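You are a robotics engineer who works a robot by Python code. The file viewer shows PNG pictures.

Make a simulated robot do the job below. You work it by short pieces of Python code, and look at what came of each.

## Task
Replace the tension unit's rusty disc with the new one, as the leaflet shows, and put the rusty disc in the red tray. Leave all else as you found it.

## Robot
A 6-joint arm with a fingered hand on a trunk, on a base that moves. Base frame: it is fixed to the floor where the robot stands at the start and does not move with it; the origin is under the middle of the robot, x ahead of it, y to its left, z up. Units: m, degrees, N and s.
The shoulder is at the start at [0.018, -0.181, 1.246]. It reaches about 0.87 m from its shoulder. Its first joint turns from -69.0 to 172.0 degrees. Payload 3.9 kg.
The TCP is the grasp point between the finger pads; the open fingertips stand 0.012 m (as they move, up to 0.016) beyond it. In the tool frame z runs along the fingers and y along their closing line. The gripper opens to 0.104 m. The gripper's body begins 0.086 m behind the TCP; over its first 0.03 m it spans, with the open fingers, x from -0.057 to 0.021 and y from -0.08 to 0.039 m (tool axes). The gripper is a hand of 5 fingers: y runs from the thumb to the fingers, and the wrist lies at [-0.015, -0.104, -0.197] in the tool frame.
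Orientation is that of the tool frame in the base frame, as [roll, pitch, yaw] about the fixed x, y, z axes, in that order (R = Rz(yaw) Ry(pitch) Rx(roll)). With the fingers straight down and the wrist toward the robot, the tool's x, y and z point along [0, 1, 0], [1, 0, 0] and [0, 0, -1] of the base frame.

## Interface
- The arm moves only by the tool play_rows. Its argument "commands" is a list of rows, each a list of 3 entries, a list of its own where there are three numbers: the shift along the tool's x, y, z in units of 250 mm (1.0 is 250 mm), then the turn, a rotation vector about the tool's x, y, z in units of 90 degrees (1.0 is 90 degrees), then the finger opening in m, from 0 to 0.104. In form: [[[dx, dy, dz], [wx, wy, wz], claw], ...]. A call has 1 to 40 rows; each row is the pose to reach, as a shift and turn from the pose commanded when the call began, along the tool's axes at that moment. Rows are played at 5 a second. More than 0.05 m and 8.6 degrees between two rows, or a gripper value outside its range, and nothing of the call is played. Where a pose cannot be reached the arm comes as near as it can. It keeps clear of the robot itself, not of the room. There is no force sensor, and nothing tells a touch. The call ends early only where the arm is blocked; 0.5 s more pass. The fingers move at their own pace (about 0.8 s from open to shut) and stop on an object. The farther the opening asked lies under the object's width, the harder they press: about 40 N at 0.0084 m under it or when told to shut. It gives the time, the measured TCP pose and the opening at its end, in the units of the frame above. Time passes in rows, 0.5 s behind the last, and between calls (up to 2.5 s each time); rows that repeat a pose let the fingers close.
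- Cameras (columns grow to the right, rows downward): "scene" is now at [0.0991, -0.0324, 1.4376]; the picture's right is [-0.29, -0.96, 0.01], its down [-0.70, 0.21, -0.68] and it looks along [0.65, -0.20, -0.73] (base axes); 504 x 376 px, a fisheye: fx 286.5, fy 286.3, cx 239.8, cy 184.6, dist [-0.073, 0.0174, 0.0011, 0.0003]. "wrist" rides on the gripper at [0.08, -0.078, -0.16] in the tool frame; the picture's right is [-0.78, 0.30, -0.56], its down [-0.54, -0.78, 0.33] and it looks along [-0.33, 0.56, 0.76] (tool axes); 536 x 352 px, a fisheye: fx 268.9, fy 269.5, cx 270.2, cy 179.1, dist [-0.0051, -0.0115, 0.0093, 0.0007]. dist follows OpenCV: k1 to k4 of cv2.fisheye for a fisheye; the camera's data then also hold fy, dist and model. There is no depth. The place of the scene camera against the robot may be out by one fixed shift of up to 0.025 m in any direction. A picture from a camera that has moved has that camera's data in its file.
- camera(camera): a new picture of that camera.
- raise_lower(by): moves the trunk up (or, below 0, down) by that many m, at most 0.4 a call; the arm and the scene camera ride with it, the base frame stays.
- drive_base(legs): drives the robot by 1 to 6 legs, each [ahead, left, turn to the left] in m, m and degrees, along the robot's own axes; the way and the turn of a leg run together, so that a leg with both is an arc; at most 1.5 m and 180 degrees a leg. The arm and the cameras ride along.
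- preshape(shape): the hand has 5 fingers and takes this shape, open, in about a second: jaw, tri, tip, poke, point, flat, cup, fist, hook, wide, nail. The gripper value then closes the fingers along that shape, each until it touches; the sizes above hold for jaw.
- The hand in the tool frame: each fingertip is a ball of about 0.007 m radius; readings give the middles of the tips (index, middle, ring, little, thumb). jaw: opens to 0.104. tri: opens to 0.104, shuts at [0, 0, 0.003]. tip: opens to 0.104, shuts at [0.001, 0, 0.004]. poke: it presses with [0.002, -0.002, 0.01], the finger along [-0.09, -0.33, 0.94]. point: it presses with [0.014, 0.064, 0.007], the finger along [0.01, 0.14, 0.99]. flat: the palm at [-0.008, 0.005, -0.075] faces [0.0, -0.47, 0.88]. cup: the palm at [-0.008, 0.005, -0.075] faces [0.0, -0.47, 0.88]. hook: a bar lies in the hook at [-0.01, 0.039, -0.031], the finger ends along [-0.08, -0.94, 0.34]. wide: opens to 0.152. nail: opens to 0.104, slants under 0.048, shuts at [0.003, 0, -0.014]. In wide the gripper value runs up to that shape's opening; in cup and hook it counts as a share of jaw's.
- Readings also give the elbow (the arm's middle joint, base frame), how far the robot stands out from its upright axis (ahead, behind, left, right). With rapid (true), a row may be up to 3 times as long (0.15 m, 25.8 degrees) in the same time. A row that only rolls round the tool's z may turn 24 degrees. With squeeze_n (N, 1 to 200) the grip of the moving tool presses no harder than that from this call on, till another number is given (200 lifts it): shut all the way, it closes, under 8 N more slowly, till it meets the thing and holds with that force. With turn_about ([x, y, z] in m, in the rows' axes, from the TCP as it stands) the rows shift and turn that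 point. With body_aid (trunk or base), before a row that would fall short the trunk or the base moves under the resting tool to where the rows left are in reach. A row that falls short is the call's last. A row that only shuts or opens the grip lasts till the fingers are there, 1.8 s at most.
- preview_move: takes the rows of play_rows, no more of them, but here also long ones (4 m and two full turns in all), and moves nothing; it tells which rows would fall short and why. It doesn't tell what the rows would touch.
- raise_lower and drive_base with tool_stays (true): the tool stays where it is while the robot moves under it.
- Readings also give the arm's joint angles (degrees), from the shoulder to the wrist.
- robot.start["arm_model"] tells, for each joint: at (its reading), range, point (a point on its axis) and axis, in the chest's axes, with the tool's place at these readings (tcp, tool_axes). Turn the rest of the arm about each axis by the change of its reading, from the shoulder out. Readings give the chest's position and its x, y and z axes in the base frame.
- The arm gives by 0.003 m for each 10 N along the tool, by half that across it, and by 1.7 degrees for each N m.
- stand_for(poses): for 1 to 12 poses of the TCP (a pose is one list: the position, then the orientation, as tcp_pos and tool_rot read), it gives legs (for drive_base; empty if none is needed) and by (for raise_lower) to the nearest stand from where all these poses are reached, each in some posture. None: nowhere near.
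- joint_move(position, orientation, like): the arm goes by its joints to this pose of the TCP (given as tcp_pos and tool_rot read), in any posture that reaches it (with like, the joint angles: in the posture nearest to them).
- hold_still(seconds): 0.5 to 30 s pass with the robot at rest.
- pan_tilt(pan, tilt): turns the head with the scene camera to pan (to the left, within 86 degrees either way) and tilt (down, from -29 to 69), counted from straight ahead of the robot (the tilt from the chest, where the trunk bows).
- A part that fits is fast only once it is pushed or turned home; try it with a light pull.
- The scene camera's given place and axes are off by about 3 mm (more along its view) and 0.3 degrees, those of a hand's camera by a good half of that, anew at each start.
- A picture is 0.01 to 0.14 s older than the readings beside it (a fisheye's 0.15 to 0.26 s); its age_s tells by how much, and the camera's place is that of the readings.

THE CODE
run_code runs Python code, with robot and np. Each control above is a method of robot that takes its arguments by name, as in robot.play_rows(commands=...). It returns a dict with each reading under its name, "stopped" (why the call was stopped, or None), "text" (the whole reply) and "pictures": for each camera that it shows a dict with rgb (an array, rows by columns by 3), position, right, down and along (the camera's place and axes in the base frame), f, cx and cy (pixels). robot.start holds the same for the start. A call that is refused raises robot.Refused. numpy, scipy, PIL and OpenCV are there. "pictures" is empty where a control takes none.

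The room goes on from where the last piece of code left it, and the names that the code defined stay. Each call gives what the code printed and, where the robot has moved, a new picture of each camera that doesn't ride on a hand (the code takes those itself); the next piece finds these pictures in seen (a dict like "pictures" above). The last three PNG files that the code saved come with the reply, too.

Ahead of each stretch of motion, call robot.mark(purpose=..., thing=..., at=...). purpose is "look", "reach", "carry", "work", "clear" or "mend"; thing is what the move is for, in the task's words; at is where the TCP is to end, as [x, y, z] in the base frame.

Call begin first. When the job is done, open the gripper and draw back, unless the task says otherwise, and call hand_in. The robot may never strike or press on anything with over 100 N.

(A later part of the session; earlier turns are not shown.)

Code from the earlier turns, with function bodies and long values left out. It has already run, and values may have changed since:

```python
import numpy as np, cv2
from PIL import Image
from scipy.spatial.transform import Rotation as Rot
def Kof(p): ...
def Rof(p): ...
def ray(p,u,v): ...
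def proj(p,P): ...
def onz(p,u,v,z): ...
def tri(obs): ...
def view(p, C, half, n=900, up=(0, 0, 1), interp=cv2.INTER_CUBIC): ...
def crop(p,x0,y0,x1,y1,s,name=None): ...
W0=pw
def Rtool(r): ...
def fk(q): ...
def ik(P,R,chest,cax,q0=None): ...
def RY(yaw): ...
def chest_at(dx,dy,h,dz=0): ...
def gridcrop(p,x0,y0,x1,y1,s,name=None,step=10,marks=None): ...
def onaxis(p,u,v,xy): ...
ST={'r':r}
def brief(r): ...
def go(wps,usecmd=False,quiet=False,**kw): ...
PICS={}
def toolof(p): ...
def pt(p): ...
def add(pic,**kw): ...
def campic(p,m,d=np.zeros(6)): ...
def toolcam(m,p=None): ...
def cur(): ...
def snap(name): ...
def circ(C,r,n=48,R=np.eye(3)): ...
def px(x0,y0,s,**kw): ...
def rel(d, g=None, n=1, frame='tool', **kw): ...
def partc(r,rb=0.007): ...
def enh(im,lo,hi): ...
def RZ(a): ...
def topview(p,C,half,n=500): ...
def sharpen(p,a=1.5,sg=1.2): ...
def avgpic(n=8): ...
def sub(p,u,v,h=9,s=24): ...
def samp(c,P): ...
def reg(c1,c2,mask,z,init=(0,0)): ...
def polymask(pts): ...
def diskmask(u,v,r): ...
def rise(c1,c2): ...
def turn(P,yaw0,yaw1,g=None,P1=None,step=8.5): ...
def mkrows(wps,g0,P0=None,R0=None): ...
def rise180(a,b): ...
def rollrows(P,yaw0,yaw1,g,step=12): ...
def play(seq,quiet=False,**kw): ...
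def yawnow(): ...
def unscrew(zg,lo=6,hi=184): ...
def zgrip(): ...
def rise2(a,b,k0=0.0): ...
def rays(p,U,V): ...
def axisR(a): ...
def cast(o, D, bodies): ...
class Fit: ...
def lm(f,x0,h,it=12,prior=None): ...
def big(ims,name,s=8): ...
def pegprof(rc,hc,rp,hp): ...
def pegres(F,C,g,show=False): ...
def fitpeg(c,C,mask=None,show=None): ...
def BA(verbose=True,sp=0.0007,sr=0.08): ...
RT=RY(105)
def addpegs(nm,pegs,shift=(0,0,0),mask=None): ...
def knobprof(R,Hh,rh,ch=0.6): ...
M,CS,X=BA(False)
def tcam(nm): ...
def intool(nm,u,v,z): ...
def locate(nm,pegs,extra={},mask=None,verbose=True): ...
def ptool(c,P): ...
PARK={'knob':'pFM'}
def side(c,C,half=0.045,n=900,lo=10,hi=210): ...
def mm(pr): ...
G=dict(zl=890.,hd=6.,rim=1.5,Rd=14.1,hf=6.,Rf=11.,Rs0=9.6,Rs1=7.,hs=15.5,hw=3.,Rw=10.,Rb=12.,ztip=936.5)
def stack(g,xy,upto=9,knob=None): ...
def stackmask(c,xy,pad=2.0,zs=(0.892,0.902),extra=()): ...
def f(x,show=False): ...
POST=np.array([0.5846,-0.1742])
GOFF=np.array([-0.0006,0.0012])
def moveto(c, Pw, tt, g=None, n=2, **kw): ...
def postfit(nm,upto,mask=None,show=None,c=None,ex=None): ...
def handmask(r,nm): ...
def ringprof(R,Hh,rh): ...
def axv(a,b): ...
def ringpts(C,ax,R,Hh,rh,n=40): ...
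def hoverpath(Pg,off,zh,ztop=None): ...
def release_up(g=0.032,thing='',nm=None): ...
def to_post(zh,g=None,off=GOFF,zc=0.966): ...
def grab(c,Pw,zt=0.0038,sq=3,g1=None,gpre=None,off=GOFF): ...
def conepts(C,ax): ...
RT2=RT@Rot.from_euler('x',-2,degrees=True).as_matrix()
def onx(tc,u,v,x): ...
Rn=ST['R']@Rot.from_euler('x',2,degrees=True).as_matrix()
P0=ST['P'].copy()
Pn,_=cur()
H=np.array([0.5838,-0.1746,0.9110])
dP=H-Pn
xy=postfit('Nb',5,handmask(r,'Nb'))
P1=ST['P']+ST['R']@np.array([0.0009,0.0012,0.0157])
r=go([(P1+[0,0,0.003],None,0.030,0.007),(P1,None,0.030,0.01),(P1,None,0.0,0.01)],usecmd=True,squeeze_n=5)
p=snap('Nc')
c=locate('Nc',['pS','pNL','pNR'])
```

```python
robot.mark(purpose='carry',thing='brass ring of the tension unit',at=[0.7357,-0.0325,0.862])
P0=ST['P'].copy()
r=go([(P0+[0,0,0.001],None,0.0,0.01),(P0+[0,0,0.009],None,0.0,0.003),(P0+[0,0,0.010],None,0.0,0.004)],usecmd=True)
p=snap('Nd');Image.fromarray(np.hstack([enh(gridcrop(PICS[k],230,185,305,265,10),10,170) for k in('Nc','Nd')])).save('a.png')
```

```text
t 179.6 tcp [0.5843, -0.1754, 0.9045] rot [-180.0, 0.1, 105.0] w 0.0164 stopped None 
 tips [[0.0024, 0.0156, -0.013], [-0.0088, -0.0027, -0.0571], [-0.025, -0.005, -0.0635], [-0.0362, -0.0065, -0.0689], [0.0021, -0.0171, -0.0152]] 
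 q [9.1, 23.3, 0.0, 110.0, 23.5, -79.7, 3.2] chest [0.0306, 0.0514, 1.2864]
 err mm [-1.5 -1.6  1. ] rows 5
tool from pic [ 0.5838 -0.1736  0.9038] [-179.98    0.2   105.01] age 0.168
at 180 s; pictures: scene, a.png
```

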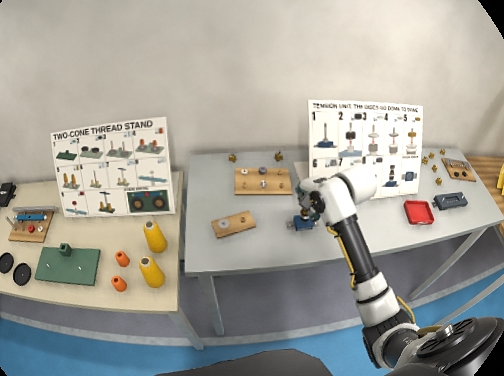

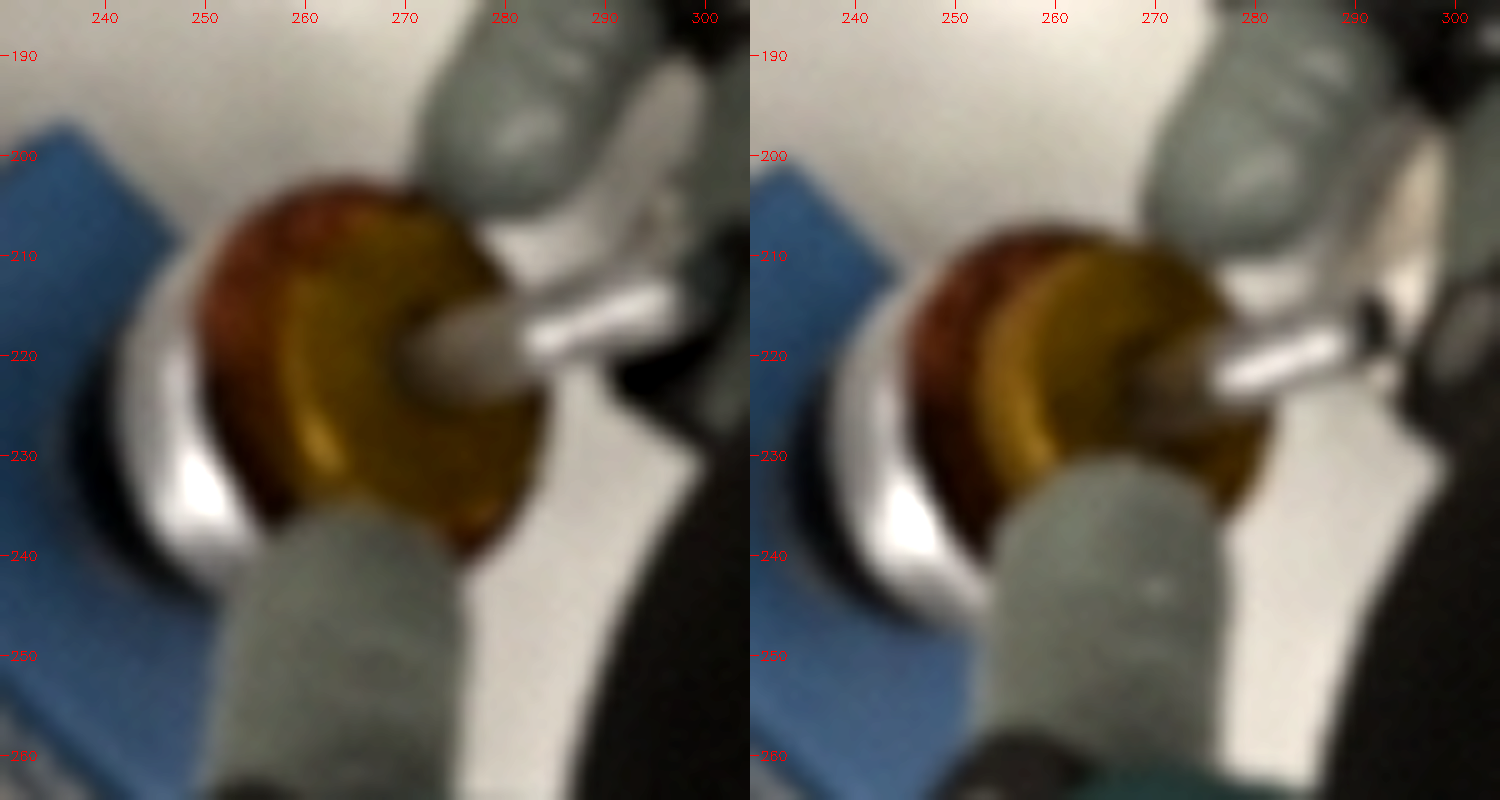

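```python
def ringfit(nm,z0,show='a.png',c=None):
    c=c or CS[nm];r=PICS[nm]['r'];tc=tcam(nm);t=np.array(r['fingertips'])
    u,v=proj(tc,t[0]);m=diskmask(u,v+1,11.5);u,v=proj(tc,t[4]);m|=diskmask(u+2,v-1,14)|polymask([(u-14,v),(u+15,v),(u+15,v+40),(u-14,v+40)])
    m=~m&stackmask(c,POST,2,extra=[(z0,0.011),(0.93,0.003)])
    F=Fit(c,proj(c,[*POST,0.907]),32,m,ss=3,bgdeg=2,harm=2)
    def f(x,sh=False):
        xy=POST+x[:2]*1e-3
        return F.res(stack(G,xy,4)+[(np.r_[xy,x[2]*1e-3],(0,0,1),mm([(x[3],-x[4]),(x[3],-0.7),(x[3]-0.7,0),(3.3,0),(3.3,-x[4])]))],sh)
    x0=np.array([0,0,z0*1e3,11.,6.]);x,e=lm(f,x0,0.2,6,prior=lambda x:(x-x0)*5);print(x.round(1),e,'ring top in tool',(ptool(c,np.r_[POST+x[:2]*1e-3,x[2]*1e-3])*1e3).round(1))
    if show: big([f(x,True)],show,7)
    return x
c=locate('Nd',['pS','pNL','pNR']);ringfit('Nd',0.912)
ringfit('Nb',0.9083,'b.png')
```

```text
locate Nd [ 0.3 -0.9  1. ] [-0.   -0.04  0.02] res [-0.3  0.2  0.6 -0.   0.  -0.5] tool [ 0.5842 -0.1744  0.9048]
[-7.000e-01  4.000e-01  9.137e+02  1.110e+01  5.600e+00] 8.56 ring top in tool [ 0.6 -0.  -8.9]
[-4.000e-01  1.000e-01  9.094e+02  1.110e+01  6.000e+00] 9.87 ring top in tool [2.  1.4 2.8]
at 180 s; pictures: a.png, b.png
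```

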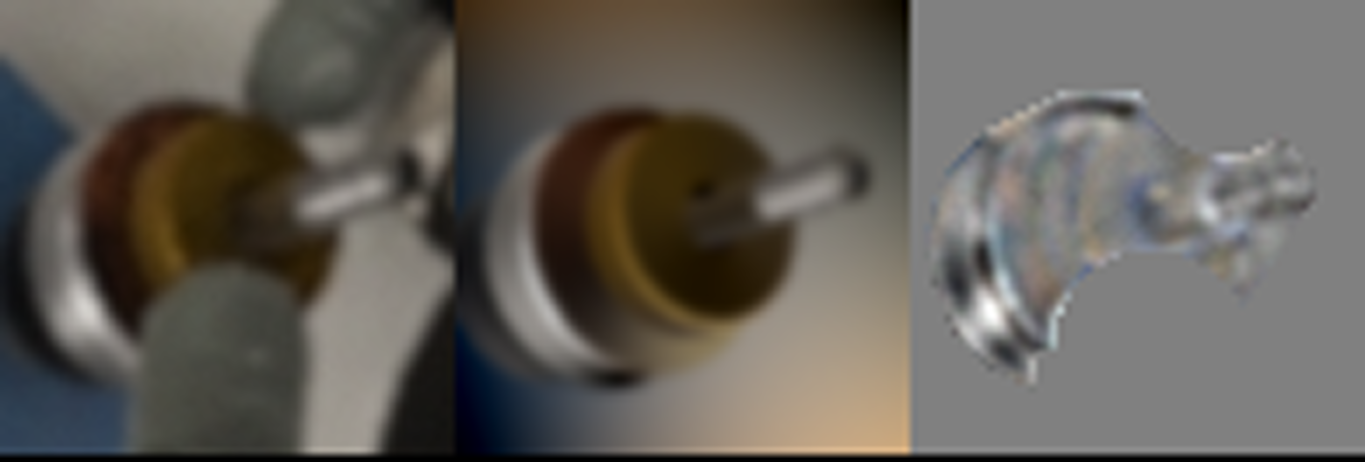

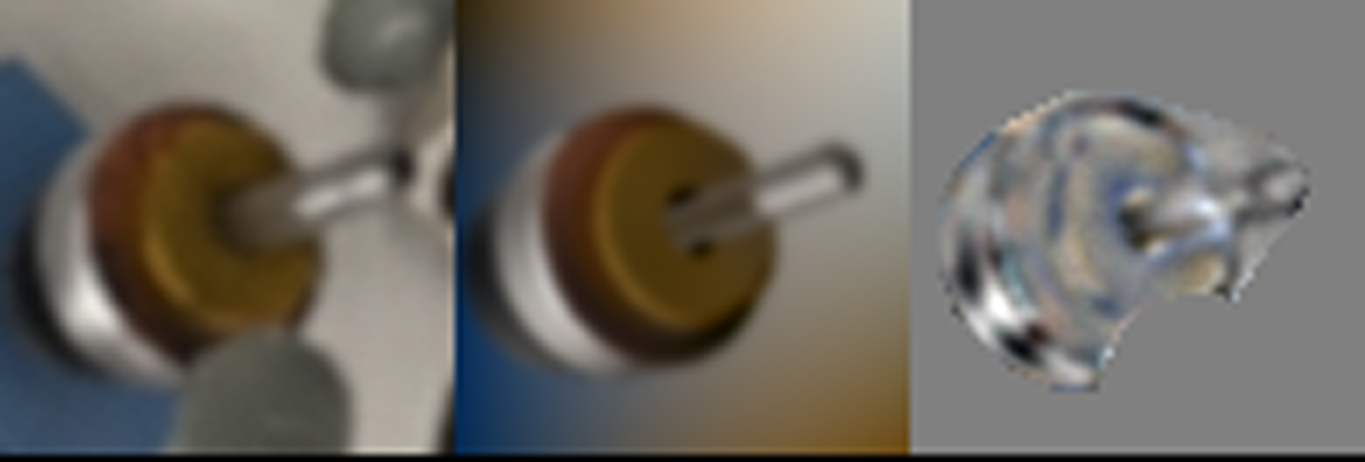

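```python
P0=ST['P'].copy()
r=go([(P0+[0,0,0.014],None,0.0,0.0035),(P0+[0,0,0.015],None,0.0,0.004)],usecmd=True)
p=snap('Ne');Image.fromarray(np.hstack([enh(gridcrop(PICS[k],230,185,305,265,10),10,170) for k in('Nd','Ne')])).save('a.png')
```

```text
t 180.8 tcp [0.5845, -0.1748, 0.9199] rot [-180.0, 0.1, 105.0] w 0.0162 stopped None 
 tips [[0.0024, 0.0156, -0.013], [-0.0088, -0.0027, -0.0571], [-0.025, -0.005, -0.0635], [-0.0362, -0.0065, -0.0689], [0.0021, -0.0171, -0.0152]] 
 q [10.1, 24.2, 0.0, 111.4, 24.4, -81.8, 4.1] chest [0.0306, 0.0515, 1.2864]
 err mm [-1.3 -1.   1.4] rows 5
tool from pic [ 0.5859 -0.1739  0.9191] [-179.99    0.22  104.97] age 0.17
at 181 s; pictures: scene, a.png
```

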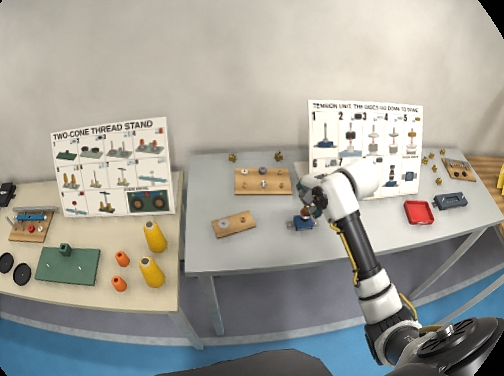

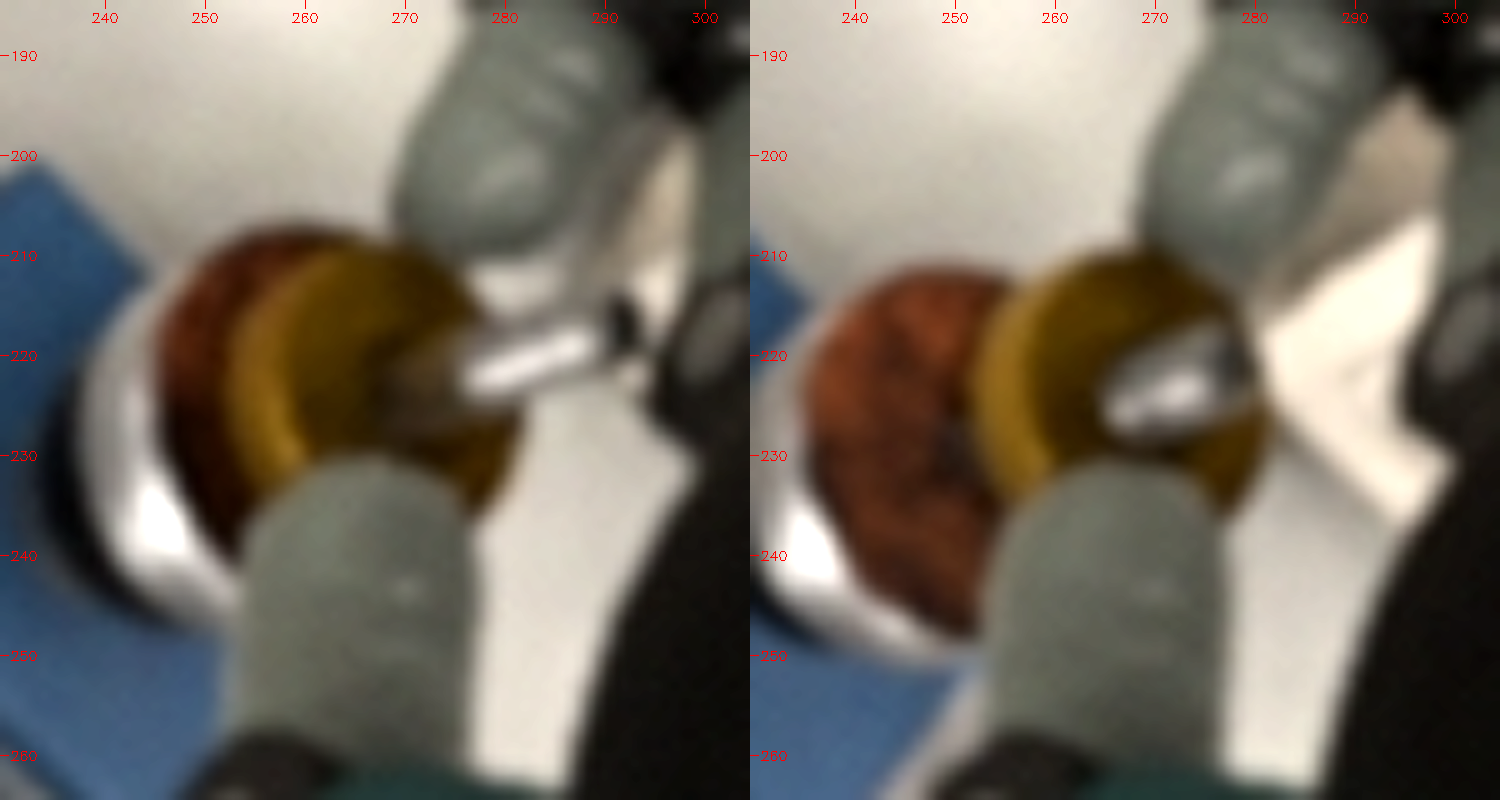

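```python
P0=ST['P'].copy()
r=go([(P0+[0,0,0.022],None,0.0,0.0055),(P0+[0,0,0.025],None,0.0,0.004)],usecmd=True)
p=snap('Nf');Image.fromarray(np.hstack([enh(gridcrop(PICS[k],220,185,300,265,9),10,170) for k in('Ne','Nf')])).save('a.png')
```

```text
t 182.9 tcp [0.5851, -0.1737, 0.945] rot [-180.0, 0.1, 105.0] w 0.0159 stopped None 
 tips [[0.0027, 0.0153, -0.0143], [-0.0088, -0.0027, -0.0571], [-0.025, -0.005, -0.0635], [-0.0362, -0.0065, -0.0689], [0.0019, -0.0169, -0.0149]] 
 q [11.9, 25.7, 0.0, 114.0, 25.8, -85.7, 5.8] chest [0.0307, 0.0515, 1.2864]
 err mm [-0.7  0.1  1.5] rows 5
tool from pic [ 0.5845 -0.1735  0.9443] [-179.94    0.18  104.95] age 0.175
at 183 s; pictures: scene, a.png
```

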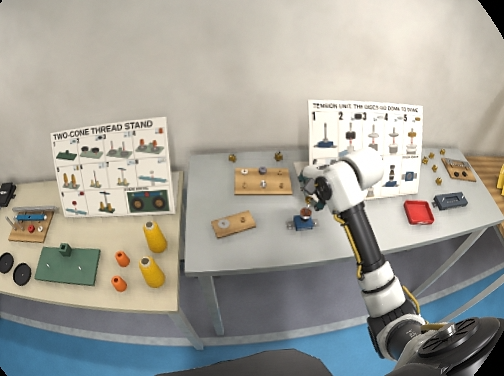

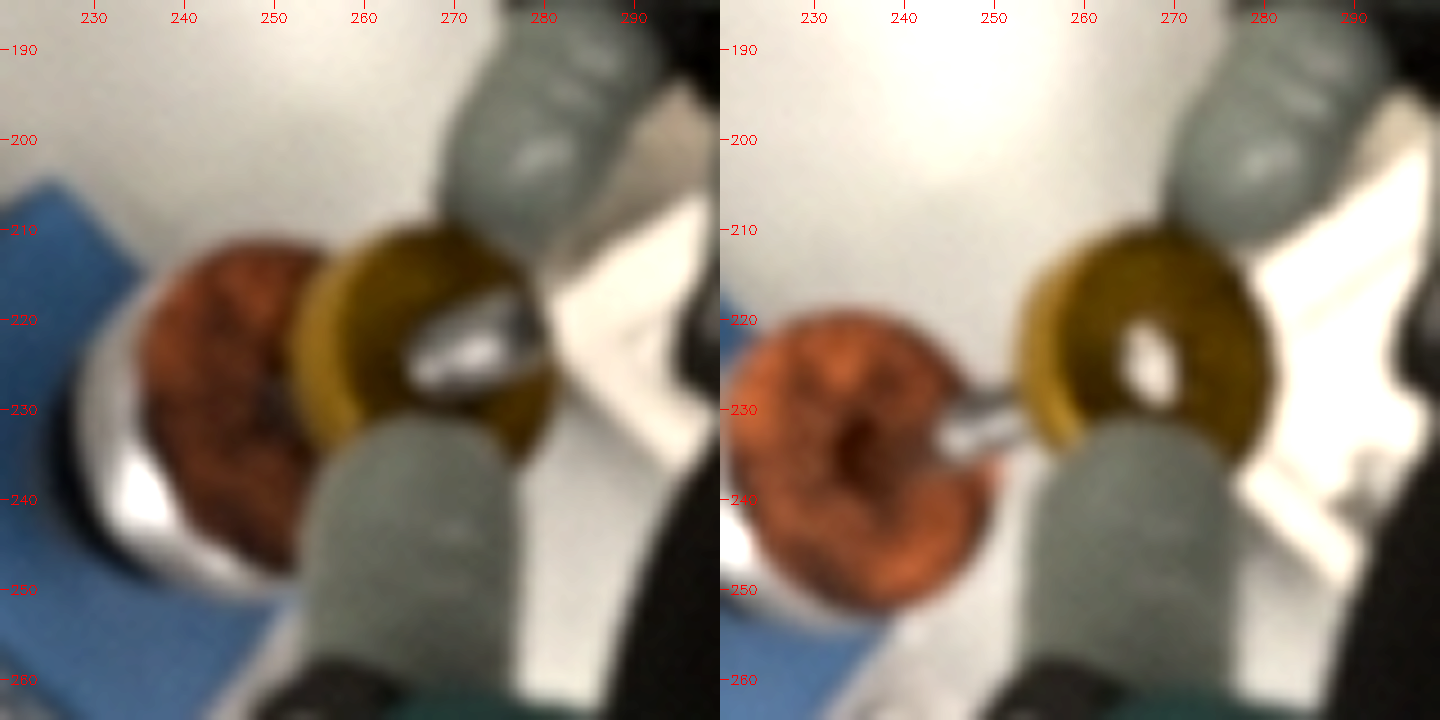

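```python
def inhandfit(nm,x0,prof,mask,show='b.png',zprior=10,h=22,harm=1,bgdeg=2):
    tc=tcam(nm);F=Fit(tc,proj(tc,np.array(x0[:3])*1e-3),h,mask,bgdeg=bgdeg,harm=harm);x0=np.array(x0,float)
    f=lambda x,sh=False:F.res([(x[:3]*1e-3,axv(x[3],x[4]),prof(x[5:]))],sh)
    hh=np.r_[.15,.15,.3,1,1,[.15]*(len(x0)-5)]
    x,e=lm(f,x0,hh,10,prior=lambda x:np.r_[(x[2]-x0[2])*zprior*10,(x[5:]-x0[5:])*30]);print('in hand',x.round(1),e)
    if show: big([f(x,True)],show,8)
    return x
mk=~(diskmask(278,202,11.5)|diskmask(265,243,13.5)|polymask([(230,215),(249,215),(251,228),(253,240),(230,245)]))
x=inhandfit('Nf',[*(intool('Nf',267.3,224.8,-0.006)*1e3),0,0,11,5.3,4],lambda g:ringprof(*g),mk)
r=go(hoverpath(X['pNL'],x[:2]*1e-3,0.888)+[(np.r_[X['pNL'][:2]-(RT@np.r_[x[:2]*1e-3,0])[:2],0.887],RT,None,0.01)])
p=snap('Ng');c=locate('Ng',['pNR','pS','pFR'][:2]);print('peg tip in tool',(ptool(c,X['pNL']+[0,0,.01])*1e3).round(1))
Image.fromarray(enh(gridcrop(p,215,195,295,265,12,marks=proj(c,circ(X['pNL'],0.00625,24))),10,170)).save('a.png');crop(p,0,100,400,352,3,'c.png')
```

```text
in hand [ 0.9 -0.4 -5.8 -6.  -0.8 11.   5.2  4.3] 7.77
t 186.2 tcp [0.7355, -0.0346, 0.8871] rot [-180.0, 0.1, 105.0] w 0.016 stopped None 
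 tips [[0.0027, 0.0153, -0.0143], [-0.0088, -0.0027, -0.0571], [-0.025, -0.005, -0.0635], [-0.0362, -0.0065, -0.0689], [0.0006, -0.0179, -0.0158]] 
 q [39.9, -1.2, 0.0, 64.0, 1.8, -66.2, -4.8] chest [0.0327, 0.0537, 1.287]
 err mm [-1.2 -1.6  0.1] rows 11
tool from pic [ 0.7339 -0.0331  0.8858] [-1.7993e+02  7.0000e-02  1.0496e+02] age 0.181
locate Ng [ 1.1 -0.1  0.4] [0.02 0.01 0.08] res [-0.1 -1.7  0.   0.2] tool [ 0.7351 -0.0332  0.8862]
peg tip in tool [ 0.7  1.3 10.8]
at 186 s; pictures: scene, b.png, a.png, c.png
```

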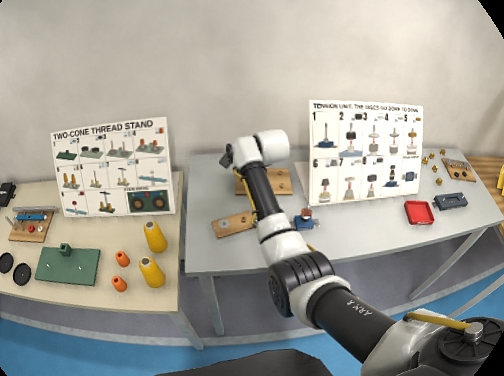

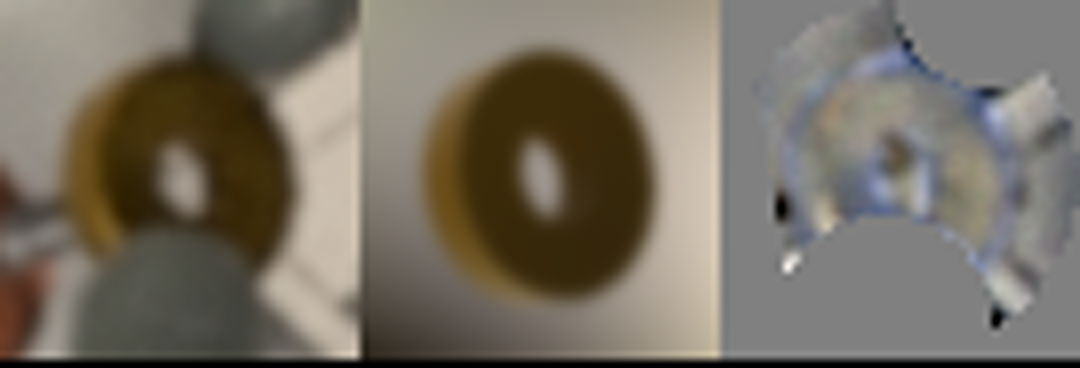

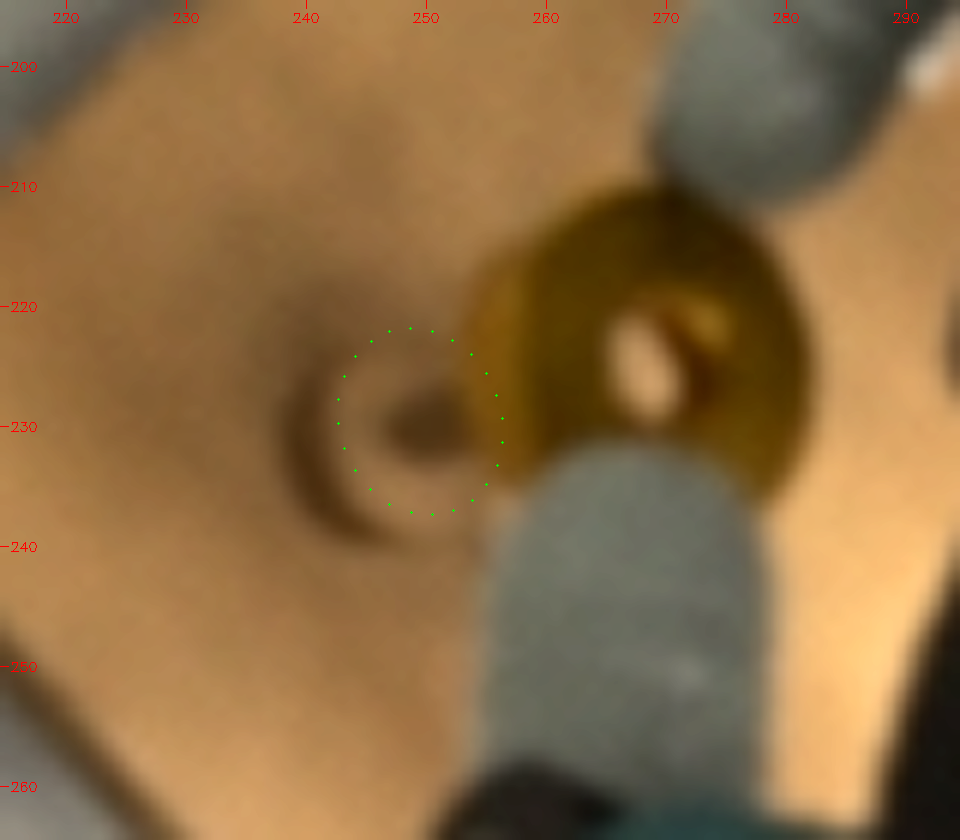

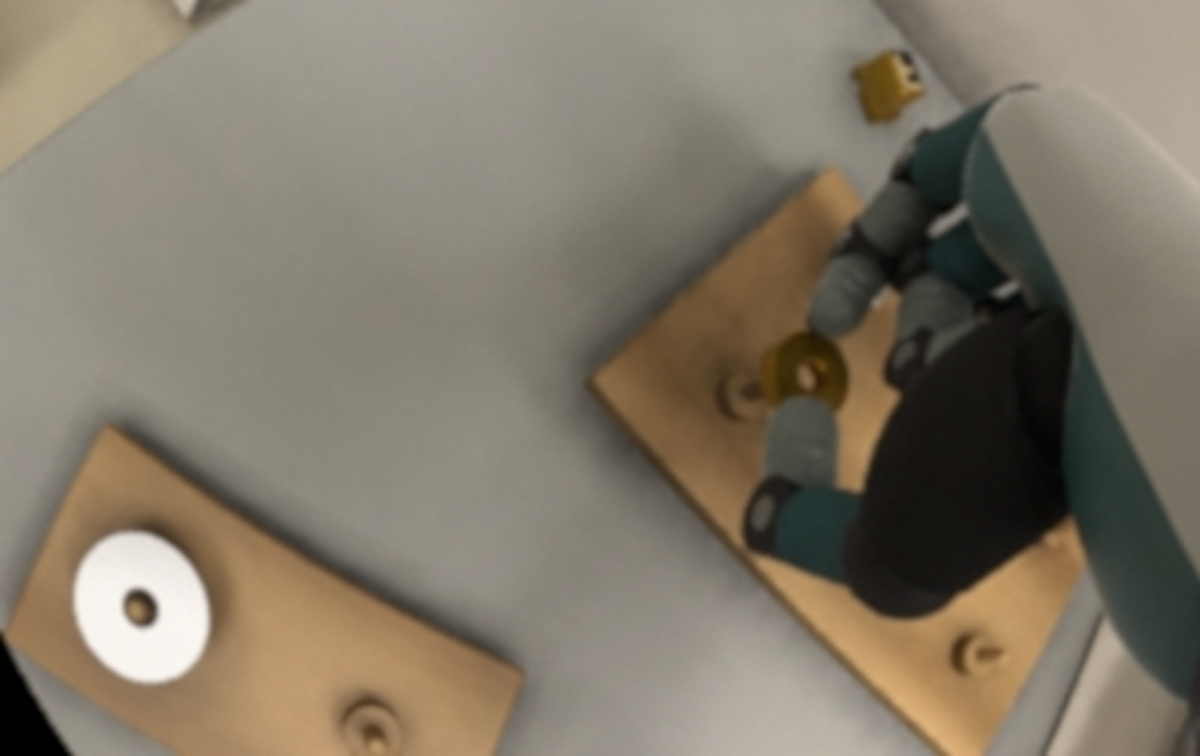

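```python
sh=[];Cf,e=fitpeg(c,X['pNL']+[-0.001,0.0003,0],~(diskmask(267,224,16)|diskmask(266,243,13.5)),sh);pk=ptool(c,Cf+[0,0,.01]);print((Cf-X['pNL'])*1e3,e,(pk*1e3).round(1))
rc=intool('Ng',268,225,-0.0058);print((rc*1e3).round(1))
d=pk[:2]-rc[:2]-[0.0002,0.0003];print(d*1e3)
P0,R0=ST['P'].copy(),ST['R']
r=go([(P0+R0@np.r_[d,0.009],None,None,0.01),(P0+R0@np.r_[d,0.022],None,None,0.0045),(P0+R0@np.r_[d,0.0235],None,None,0.0045)],usecmd=True)
p=snap('Nh');Image.fromarray(np.hstack([enh(gridcrop(PICS[k],235,195,295,255,12),10,150) for k in('Ng','Nh')])).save('a.png')
```

```text
[-1.56740185 -0.17673733  0.        ] 2.08 [ 0.9 -0.3 10.8]
[ 0.3 -0.2 -5.8]
[ 0.41518463 -0.36920476]
t 187.5 tcp [0.7363, -0.0356, 0.8643] rot [-179.9, 0.1, 105.0] w 0.0164 stopped None 
 tips [[0.0027, 0.0153, -0.0143], [-0.0088, -0.0027, -0.0571], [-0.025, -0.005, -0.0635], [-0.0362, -0.0065, -0.0689], [0.0006, -0.0179, -0.0158]] 
 q [39.7, -1.1, 0.0, 60.2, 2.0, -62.2, -5.1] chest [0.0326, 0.0538, 1.287]
 err mm [ 0.1 -2.9  0.8] rows 5
tool from pic [ 0.7354 -0.0338  0.8638] [-179.98    0.18  105.07] age 0.184
at 188 s; pictures: scene, a.png
```

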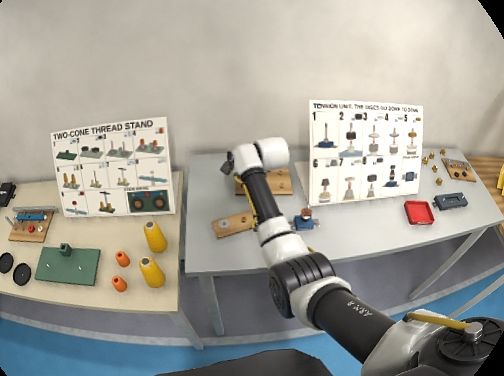

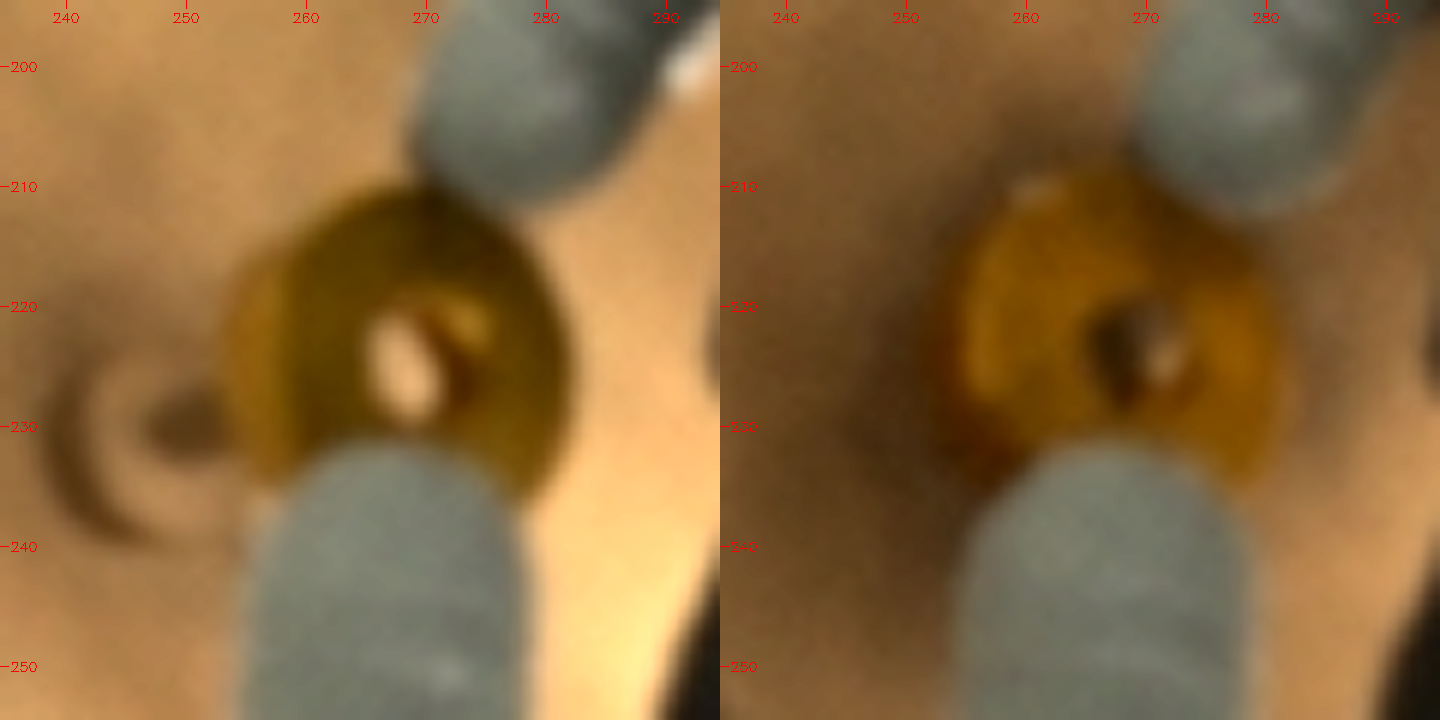

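```python
PARK['ring']='pNL'
release_up(0.034,'brass ring of the tension unit','Ni')
robot.mark(purpose='reach',thing='rusty disc',at=[0.584,-0.174,0.905])
r=robot.preshape(shape='tri');ST['r']=r;ST['g']=0.104
def to_post(zh,g=None,off=GOFF,zc=0.966,R=RT,**kw):
    P,_=cur();H=np.r_[POST-(R@np.r_[off,0])[:2],zh];d=H-P;d[2]=0;u=d/np.linalg.norm(d);Hc=np.r_[H[:2],zc]
    return go([(P+d*0.25+[0,0,(zc-P[2])*0.6],R,None,0.035),(Hc-u*0.06+[0,0,0.002],R,g,0.04),(Hc-u*0.008,R,None,0.03),(H+[0,0,0.006],R,None,0.02),(H+[0,0,0.001],R,None,0.02),(H,R,None,0.02)],**kw)
r=to_post(0.925,0.040,R=RT2,squeeze_n=20)
p=snap('Ra');c=locate('Ra',['pS','pNR'],{})
xy=postfit('Ra',4,handmask(r,'Ra'),'b.png');print('post in tool',(ptool(c,[*xy,0.902])*1e3).round(1))
Image.fromarray(np.hstack([enh(gridcrop(p,210,195,290,270,9),10,170),enh(gridcrop(PICS['Ni'],210,195,290,270,9),10,170)])).save('a.png')
```

```text
err mm [-0.6 -1.6  1.8] rows 3
tool from pic [ 0.7323 -0.0359  0.8933] [179.96   0.2  104.96] age 0.171
t 193.5 tcp [0.583, -0.1747, 0.9238] rot [178.2, 0.0, 104.9] w 0.0381 stopped None 
 tips [[0.01, 0.0269, 0.0037], [-0.0092, 0.0265, 0.004], [-0.0255, -0.0077, -0.055], [-0.0357, -0.0079, -0.0617], [-0.0006, -0.0266, 0.0033]] 
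 q [8.6, 25.3, 0.0, 113.1, 24.8, -79.9, 5.3] chest [0.0304, 0.0515, 1.2869]
 err mm [-0.3 -0.8 -1.2] rows 11
tool from pic [ 0.5834 -0.1739  0.9229] [1.7822e+02 8.0000e-02 1.0493e+02] age 0.179
locate Ra [-0.6 -0.3  0.9] [-0.02 -0.03  0.05] res [-0.2  0.2  0.3 -0.5] tool [ 0.5828 -0.1742  0.9238]
post offset [0.4 0.3] 11.7
post in tool [-0.3  1.5 21.9]
at 193 s; pictures: scene, b.png, a.png
```

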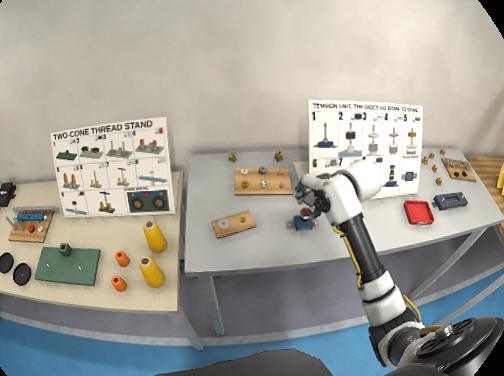

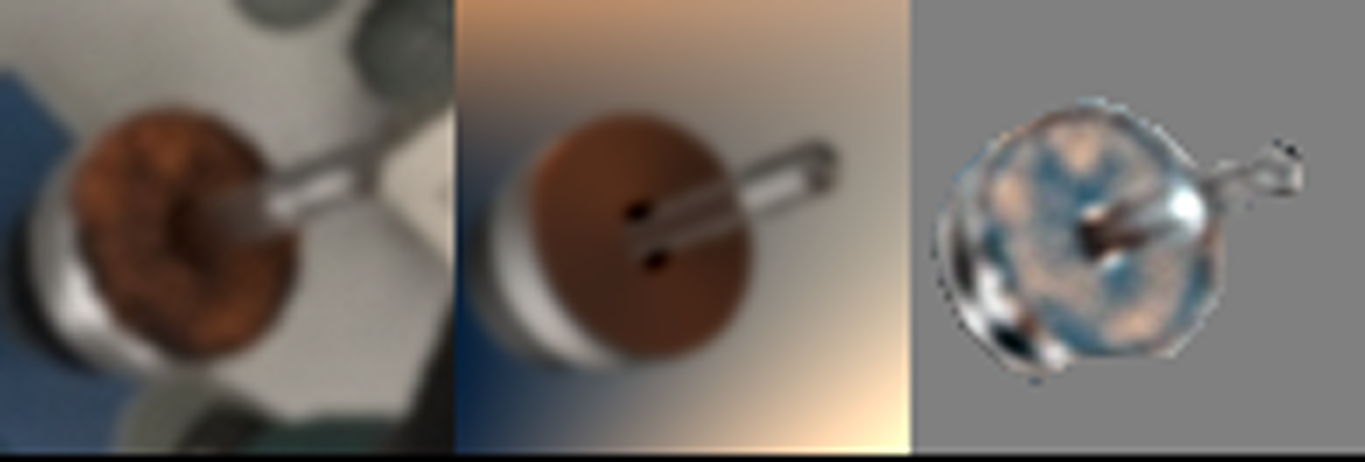

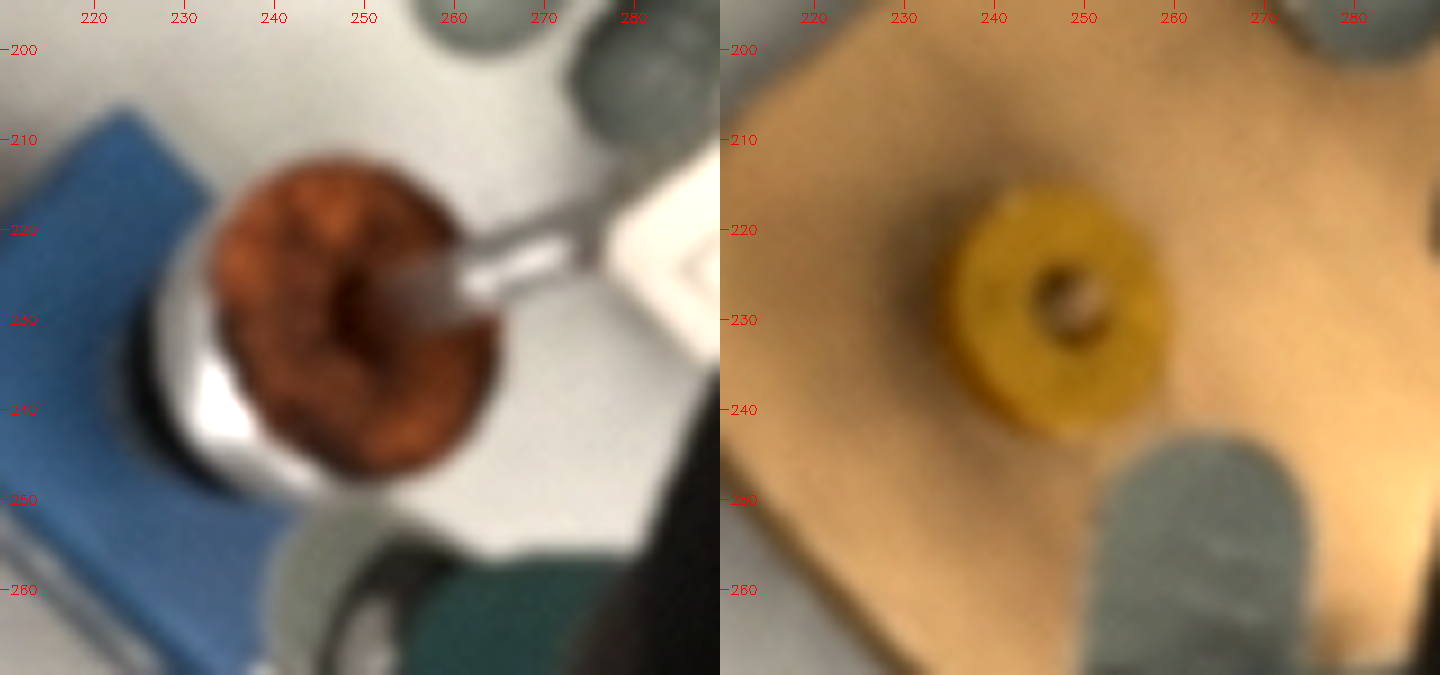

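```python
a=enh(crop(sharpen(PICS['E']),275,275,365,330,12),30,200);b=enh(crop(sharpen(PICS['L']),235,300,325,352,12),30,220)
Image.fromarray(np.vstack([a,b])).save('a.png')
crop(sharpen(PICS['Ra']),380,60,536,260,6,'b.png')
crop(sharpen(W0),405,30,480,110,12,'c.png')
```

```text
at 193 s; pictures: a.png, b.png, c.png
```

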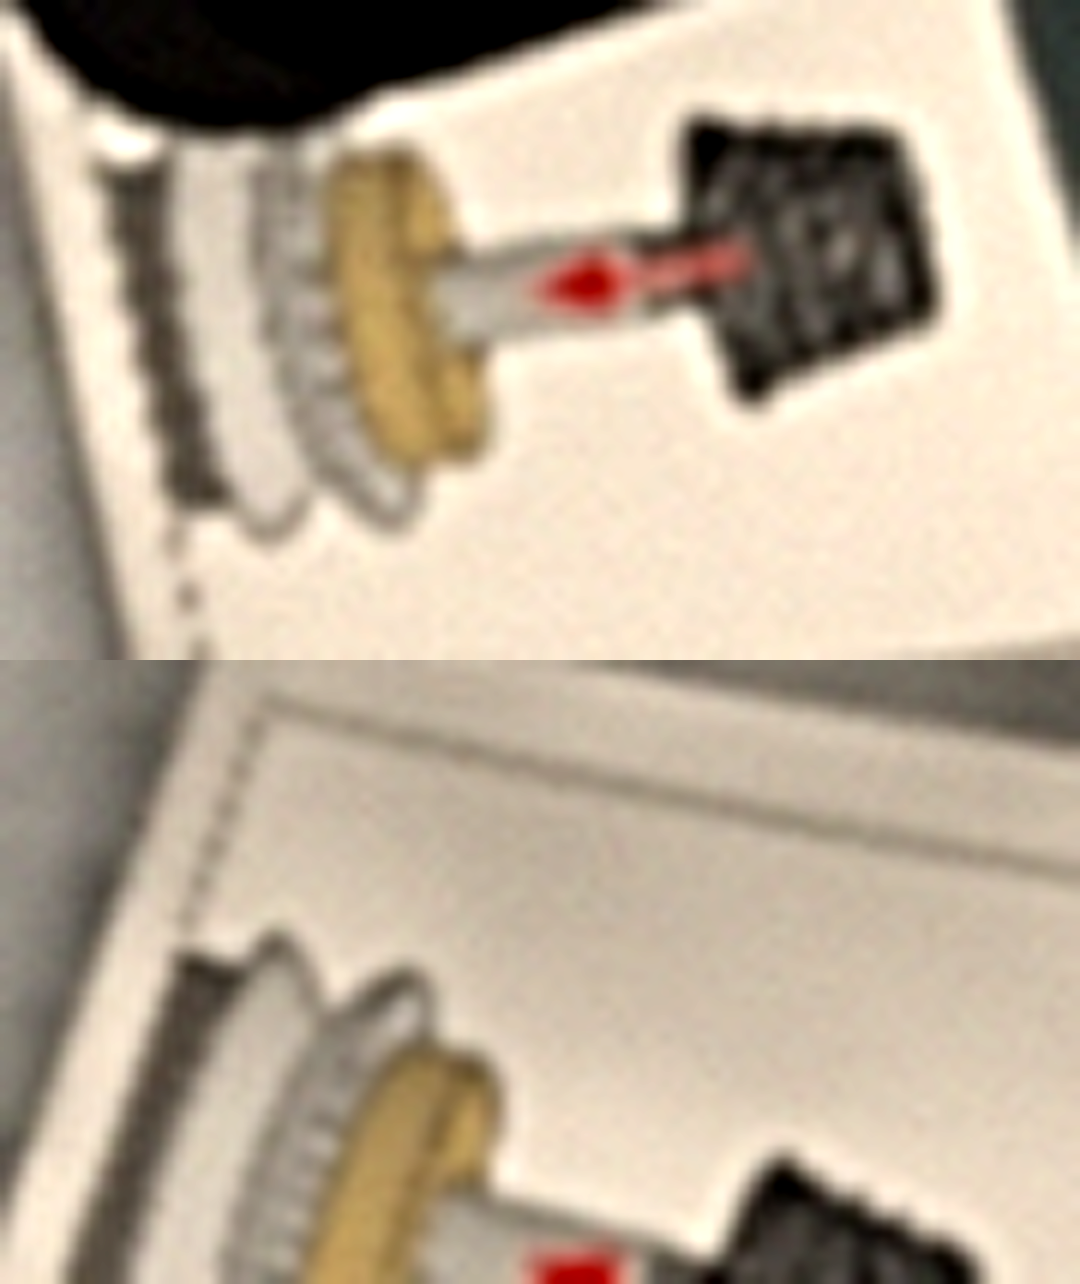

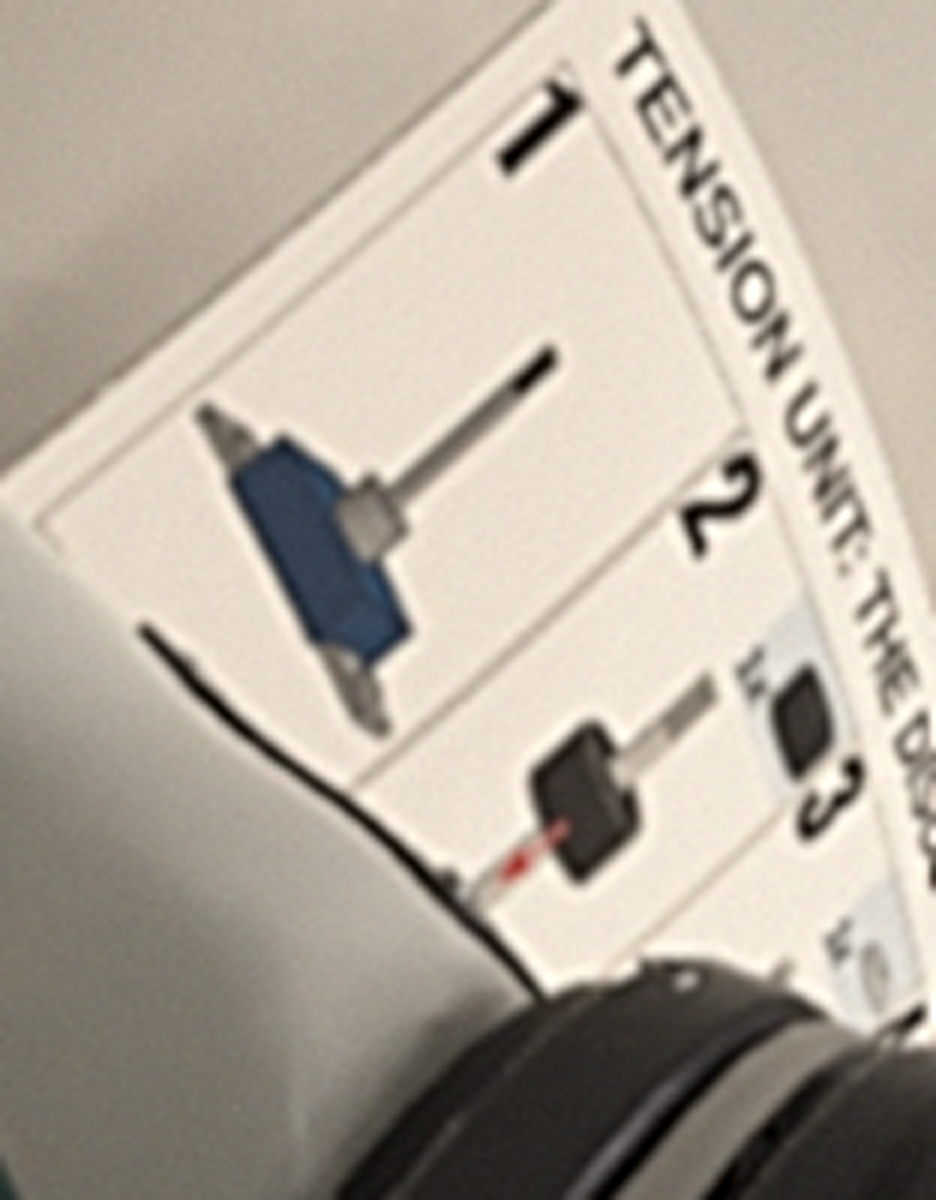

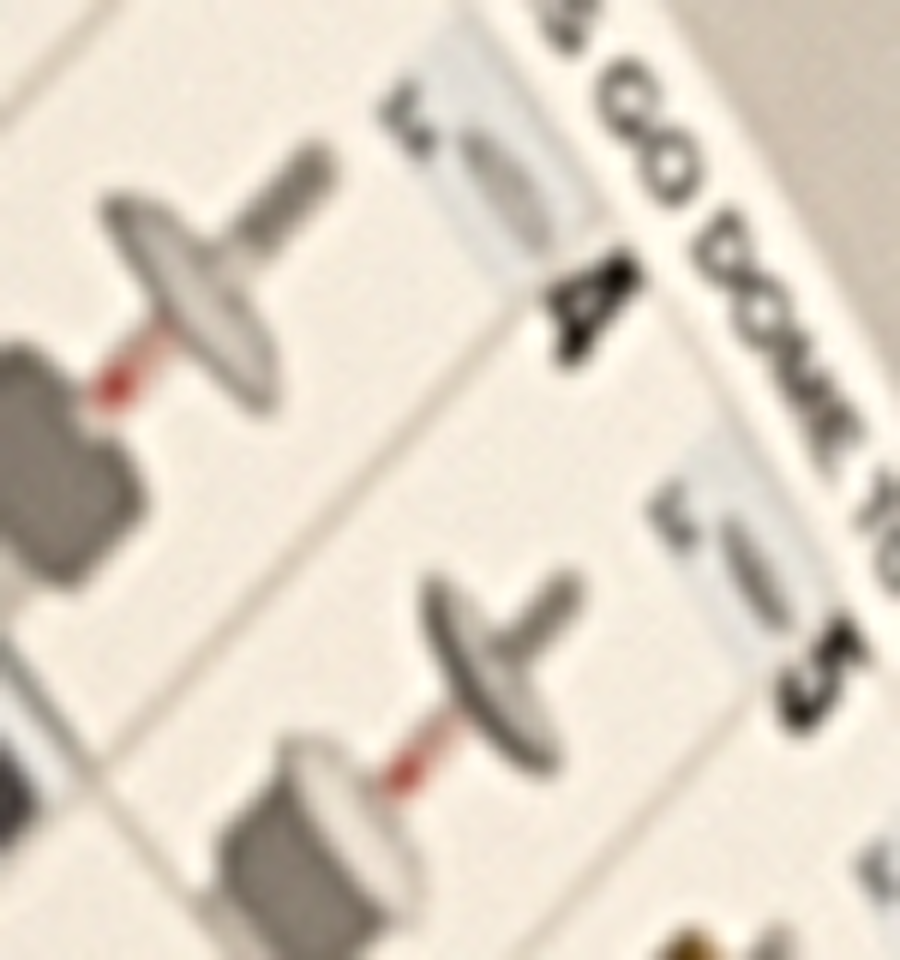

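```python
robot.mark(purpose='reach',thing='rusty disc',at=[0.584,-0.175,0.8925])
Rn=ST['R']@Rot.from_euler('x',2,degrees=True).as_matrix();P0=ST['P'].copy()
r=go([(P0+[0.001,-0.001,0.024],Rn,0.05,0.013)],usecmd=True,quiet=True)
r=robot.preshape(shape='nail');ST['r']=r;ST['g']=0.104
Pn,_=cur();H=np.array([0.5846,-0.1756,0.9020]);dP=H-Pn;P1=ST['P']+dP
r=go([(ST['P']+dP*0.15,None,0.05,0.02),(ST['P']+dP*0.3,None,0.038,0.02),(P1+[0,0,0.004],None,0.036,0.011),(P1+[0,0,0.001],None,None,0.01),(P1,None,None,0.01)],usecmd=True)
p=snap('Rb');c=locate('Rb',['pS','pNR'])
G.update(zl=891.0,hd=6.0,rim=1.0,hf=5.3)
xy=postfit('Rb',4,handmask(r,'Rb'),'b.png');print('disc top in tool',(ptool(c,[*xy,0.903])*1e3).round(1))
Image.fromarray(enh(gridcrop(p,225,175,315,275,10,marks=proj(c,circ([*xy,0.903],0.0142,36))),10,170)).save('a.png')
```

```text
err mm [-0.1  0.9 -2.3] rows 2
t 197.4 tcp [0.5854, -0.1762, 0.9031] rot [180.0, -0.1, 104.8] w 0.0357 stopped None 
 tips [[0.0025, 0.0251, -0.0133], [-0.0083, -0.0039, -0.0468], [-0.025, -0.0072, -0.057], [-0.0357, -0.0079, -0.0617], [0.0002, -0.0258, -0.0147]] 
 q [9.0, 23.6, 0.0, 109.6, 23.8, -79.1, 3.3] chest [0.0304, 0.0516, 1.2869]
 err mm [ 0.7  0.  -1.3] rows 7
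tool from pic [ 0.5844 -0.1755  0.9026] [-1.7997e+02  3.0000e-02  1.0493e+02] age 0.171
locate Rb [ 0.3 -0.   0.6] [-0.02 -0.03  0.04] res [-0.1  0.2  0.2 -0.4] tool [ 0.5847 -0.1755  0.9032]
post offset [0.1 0.2] 10.54
disc top in tool [1.4 0.4 0.2]
at 197 s; pictures: scene, b.png, a.png
```

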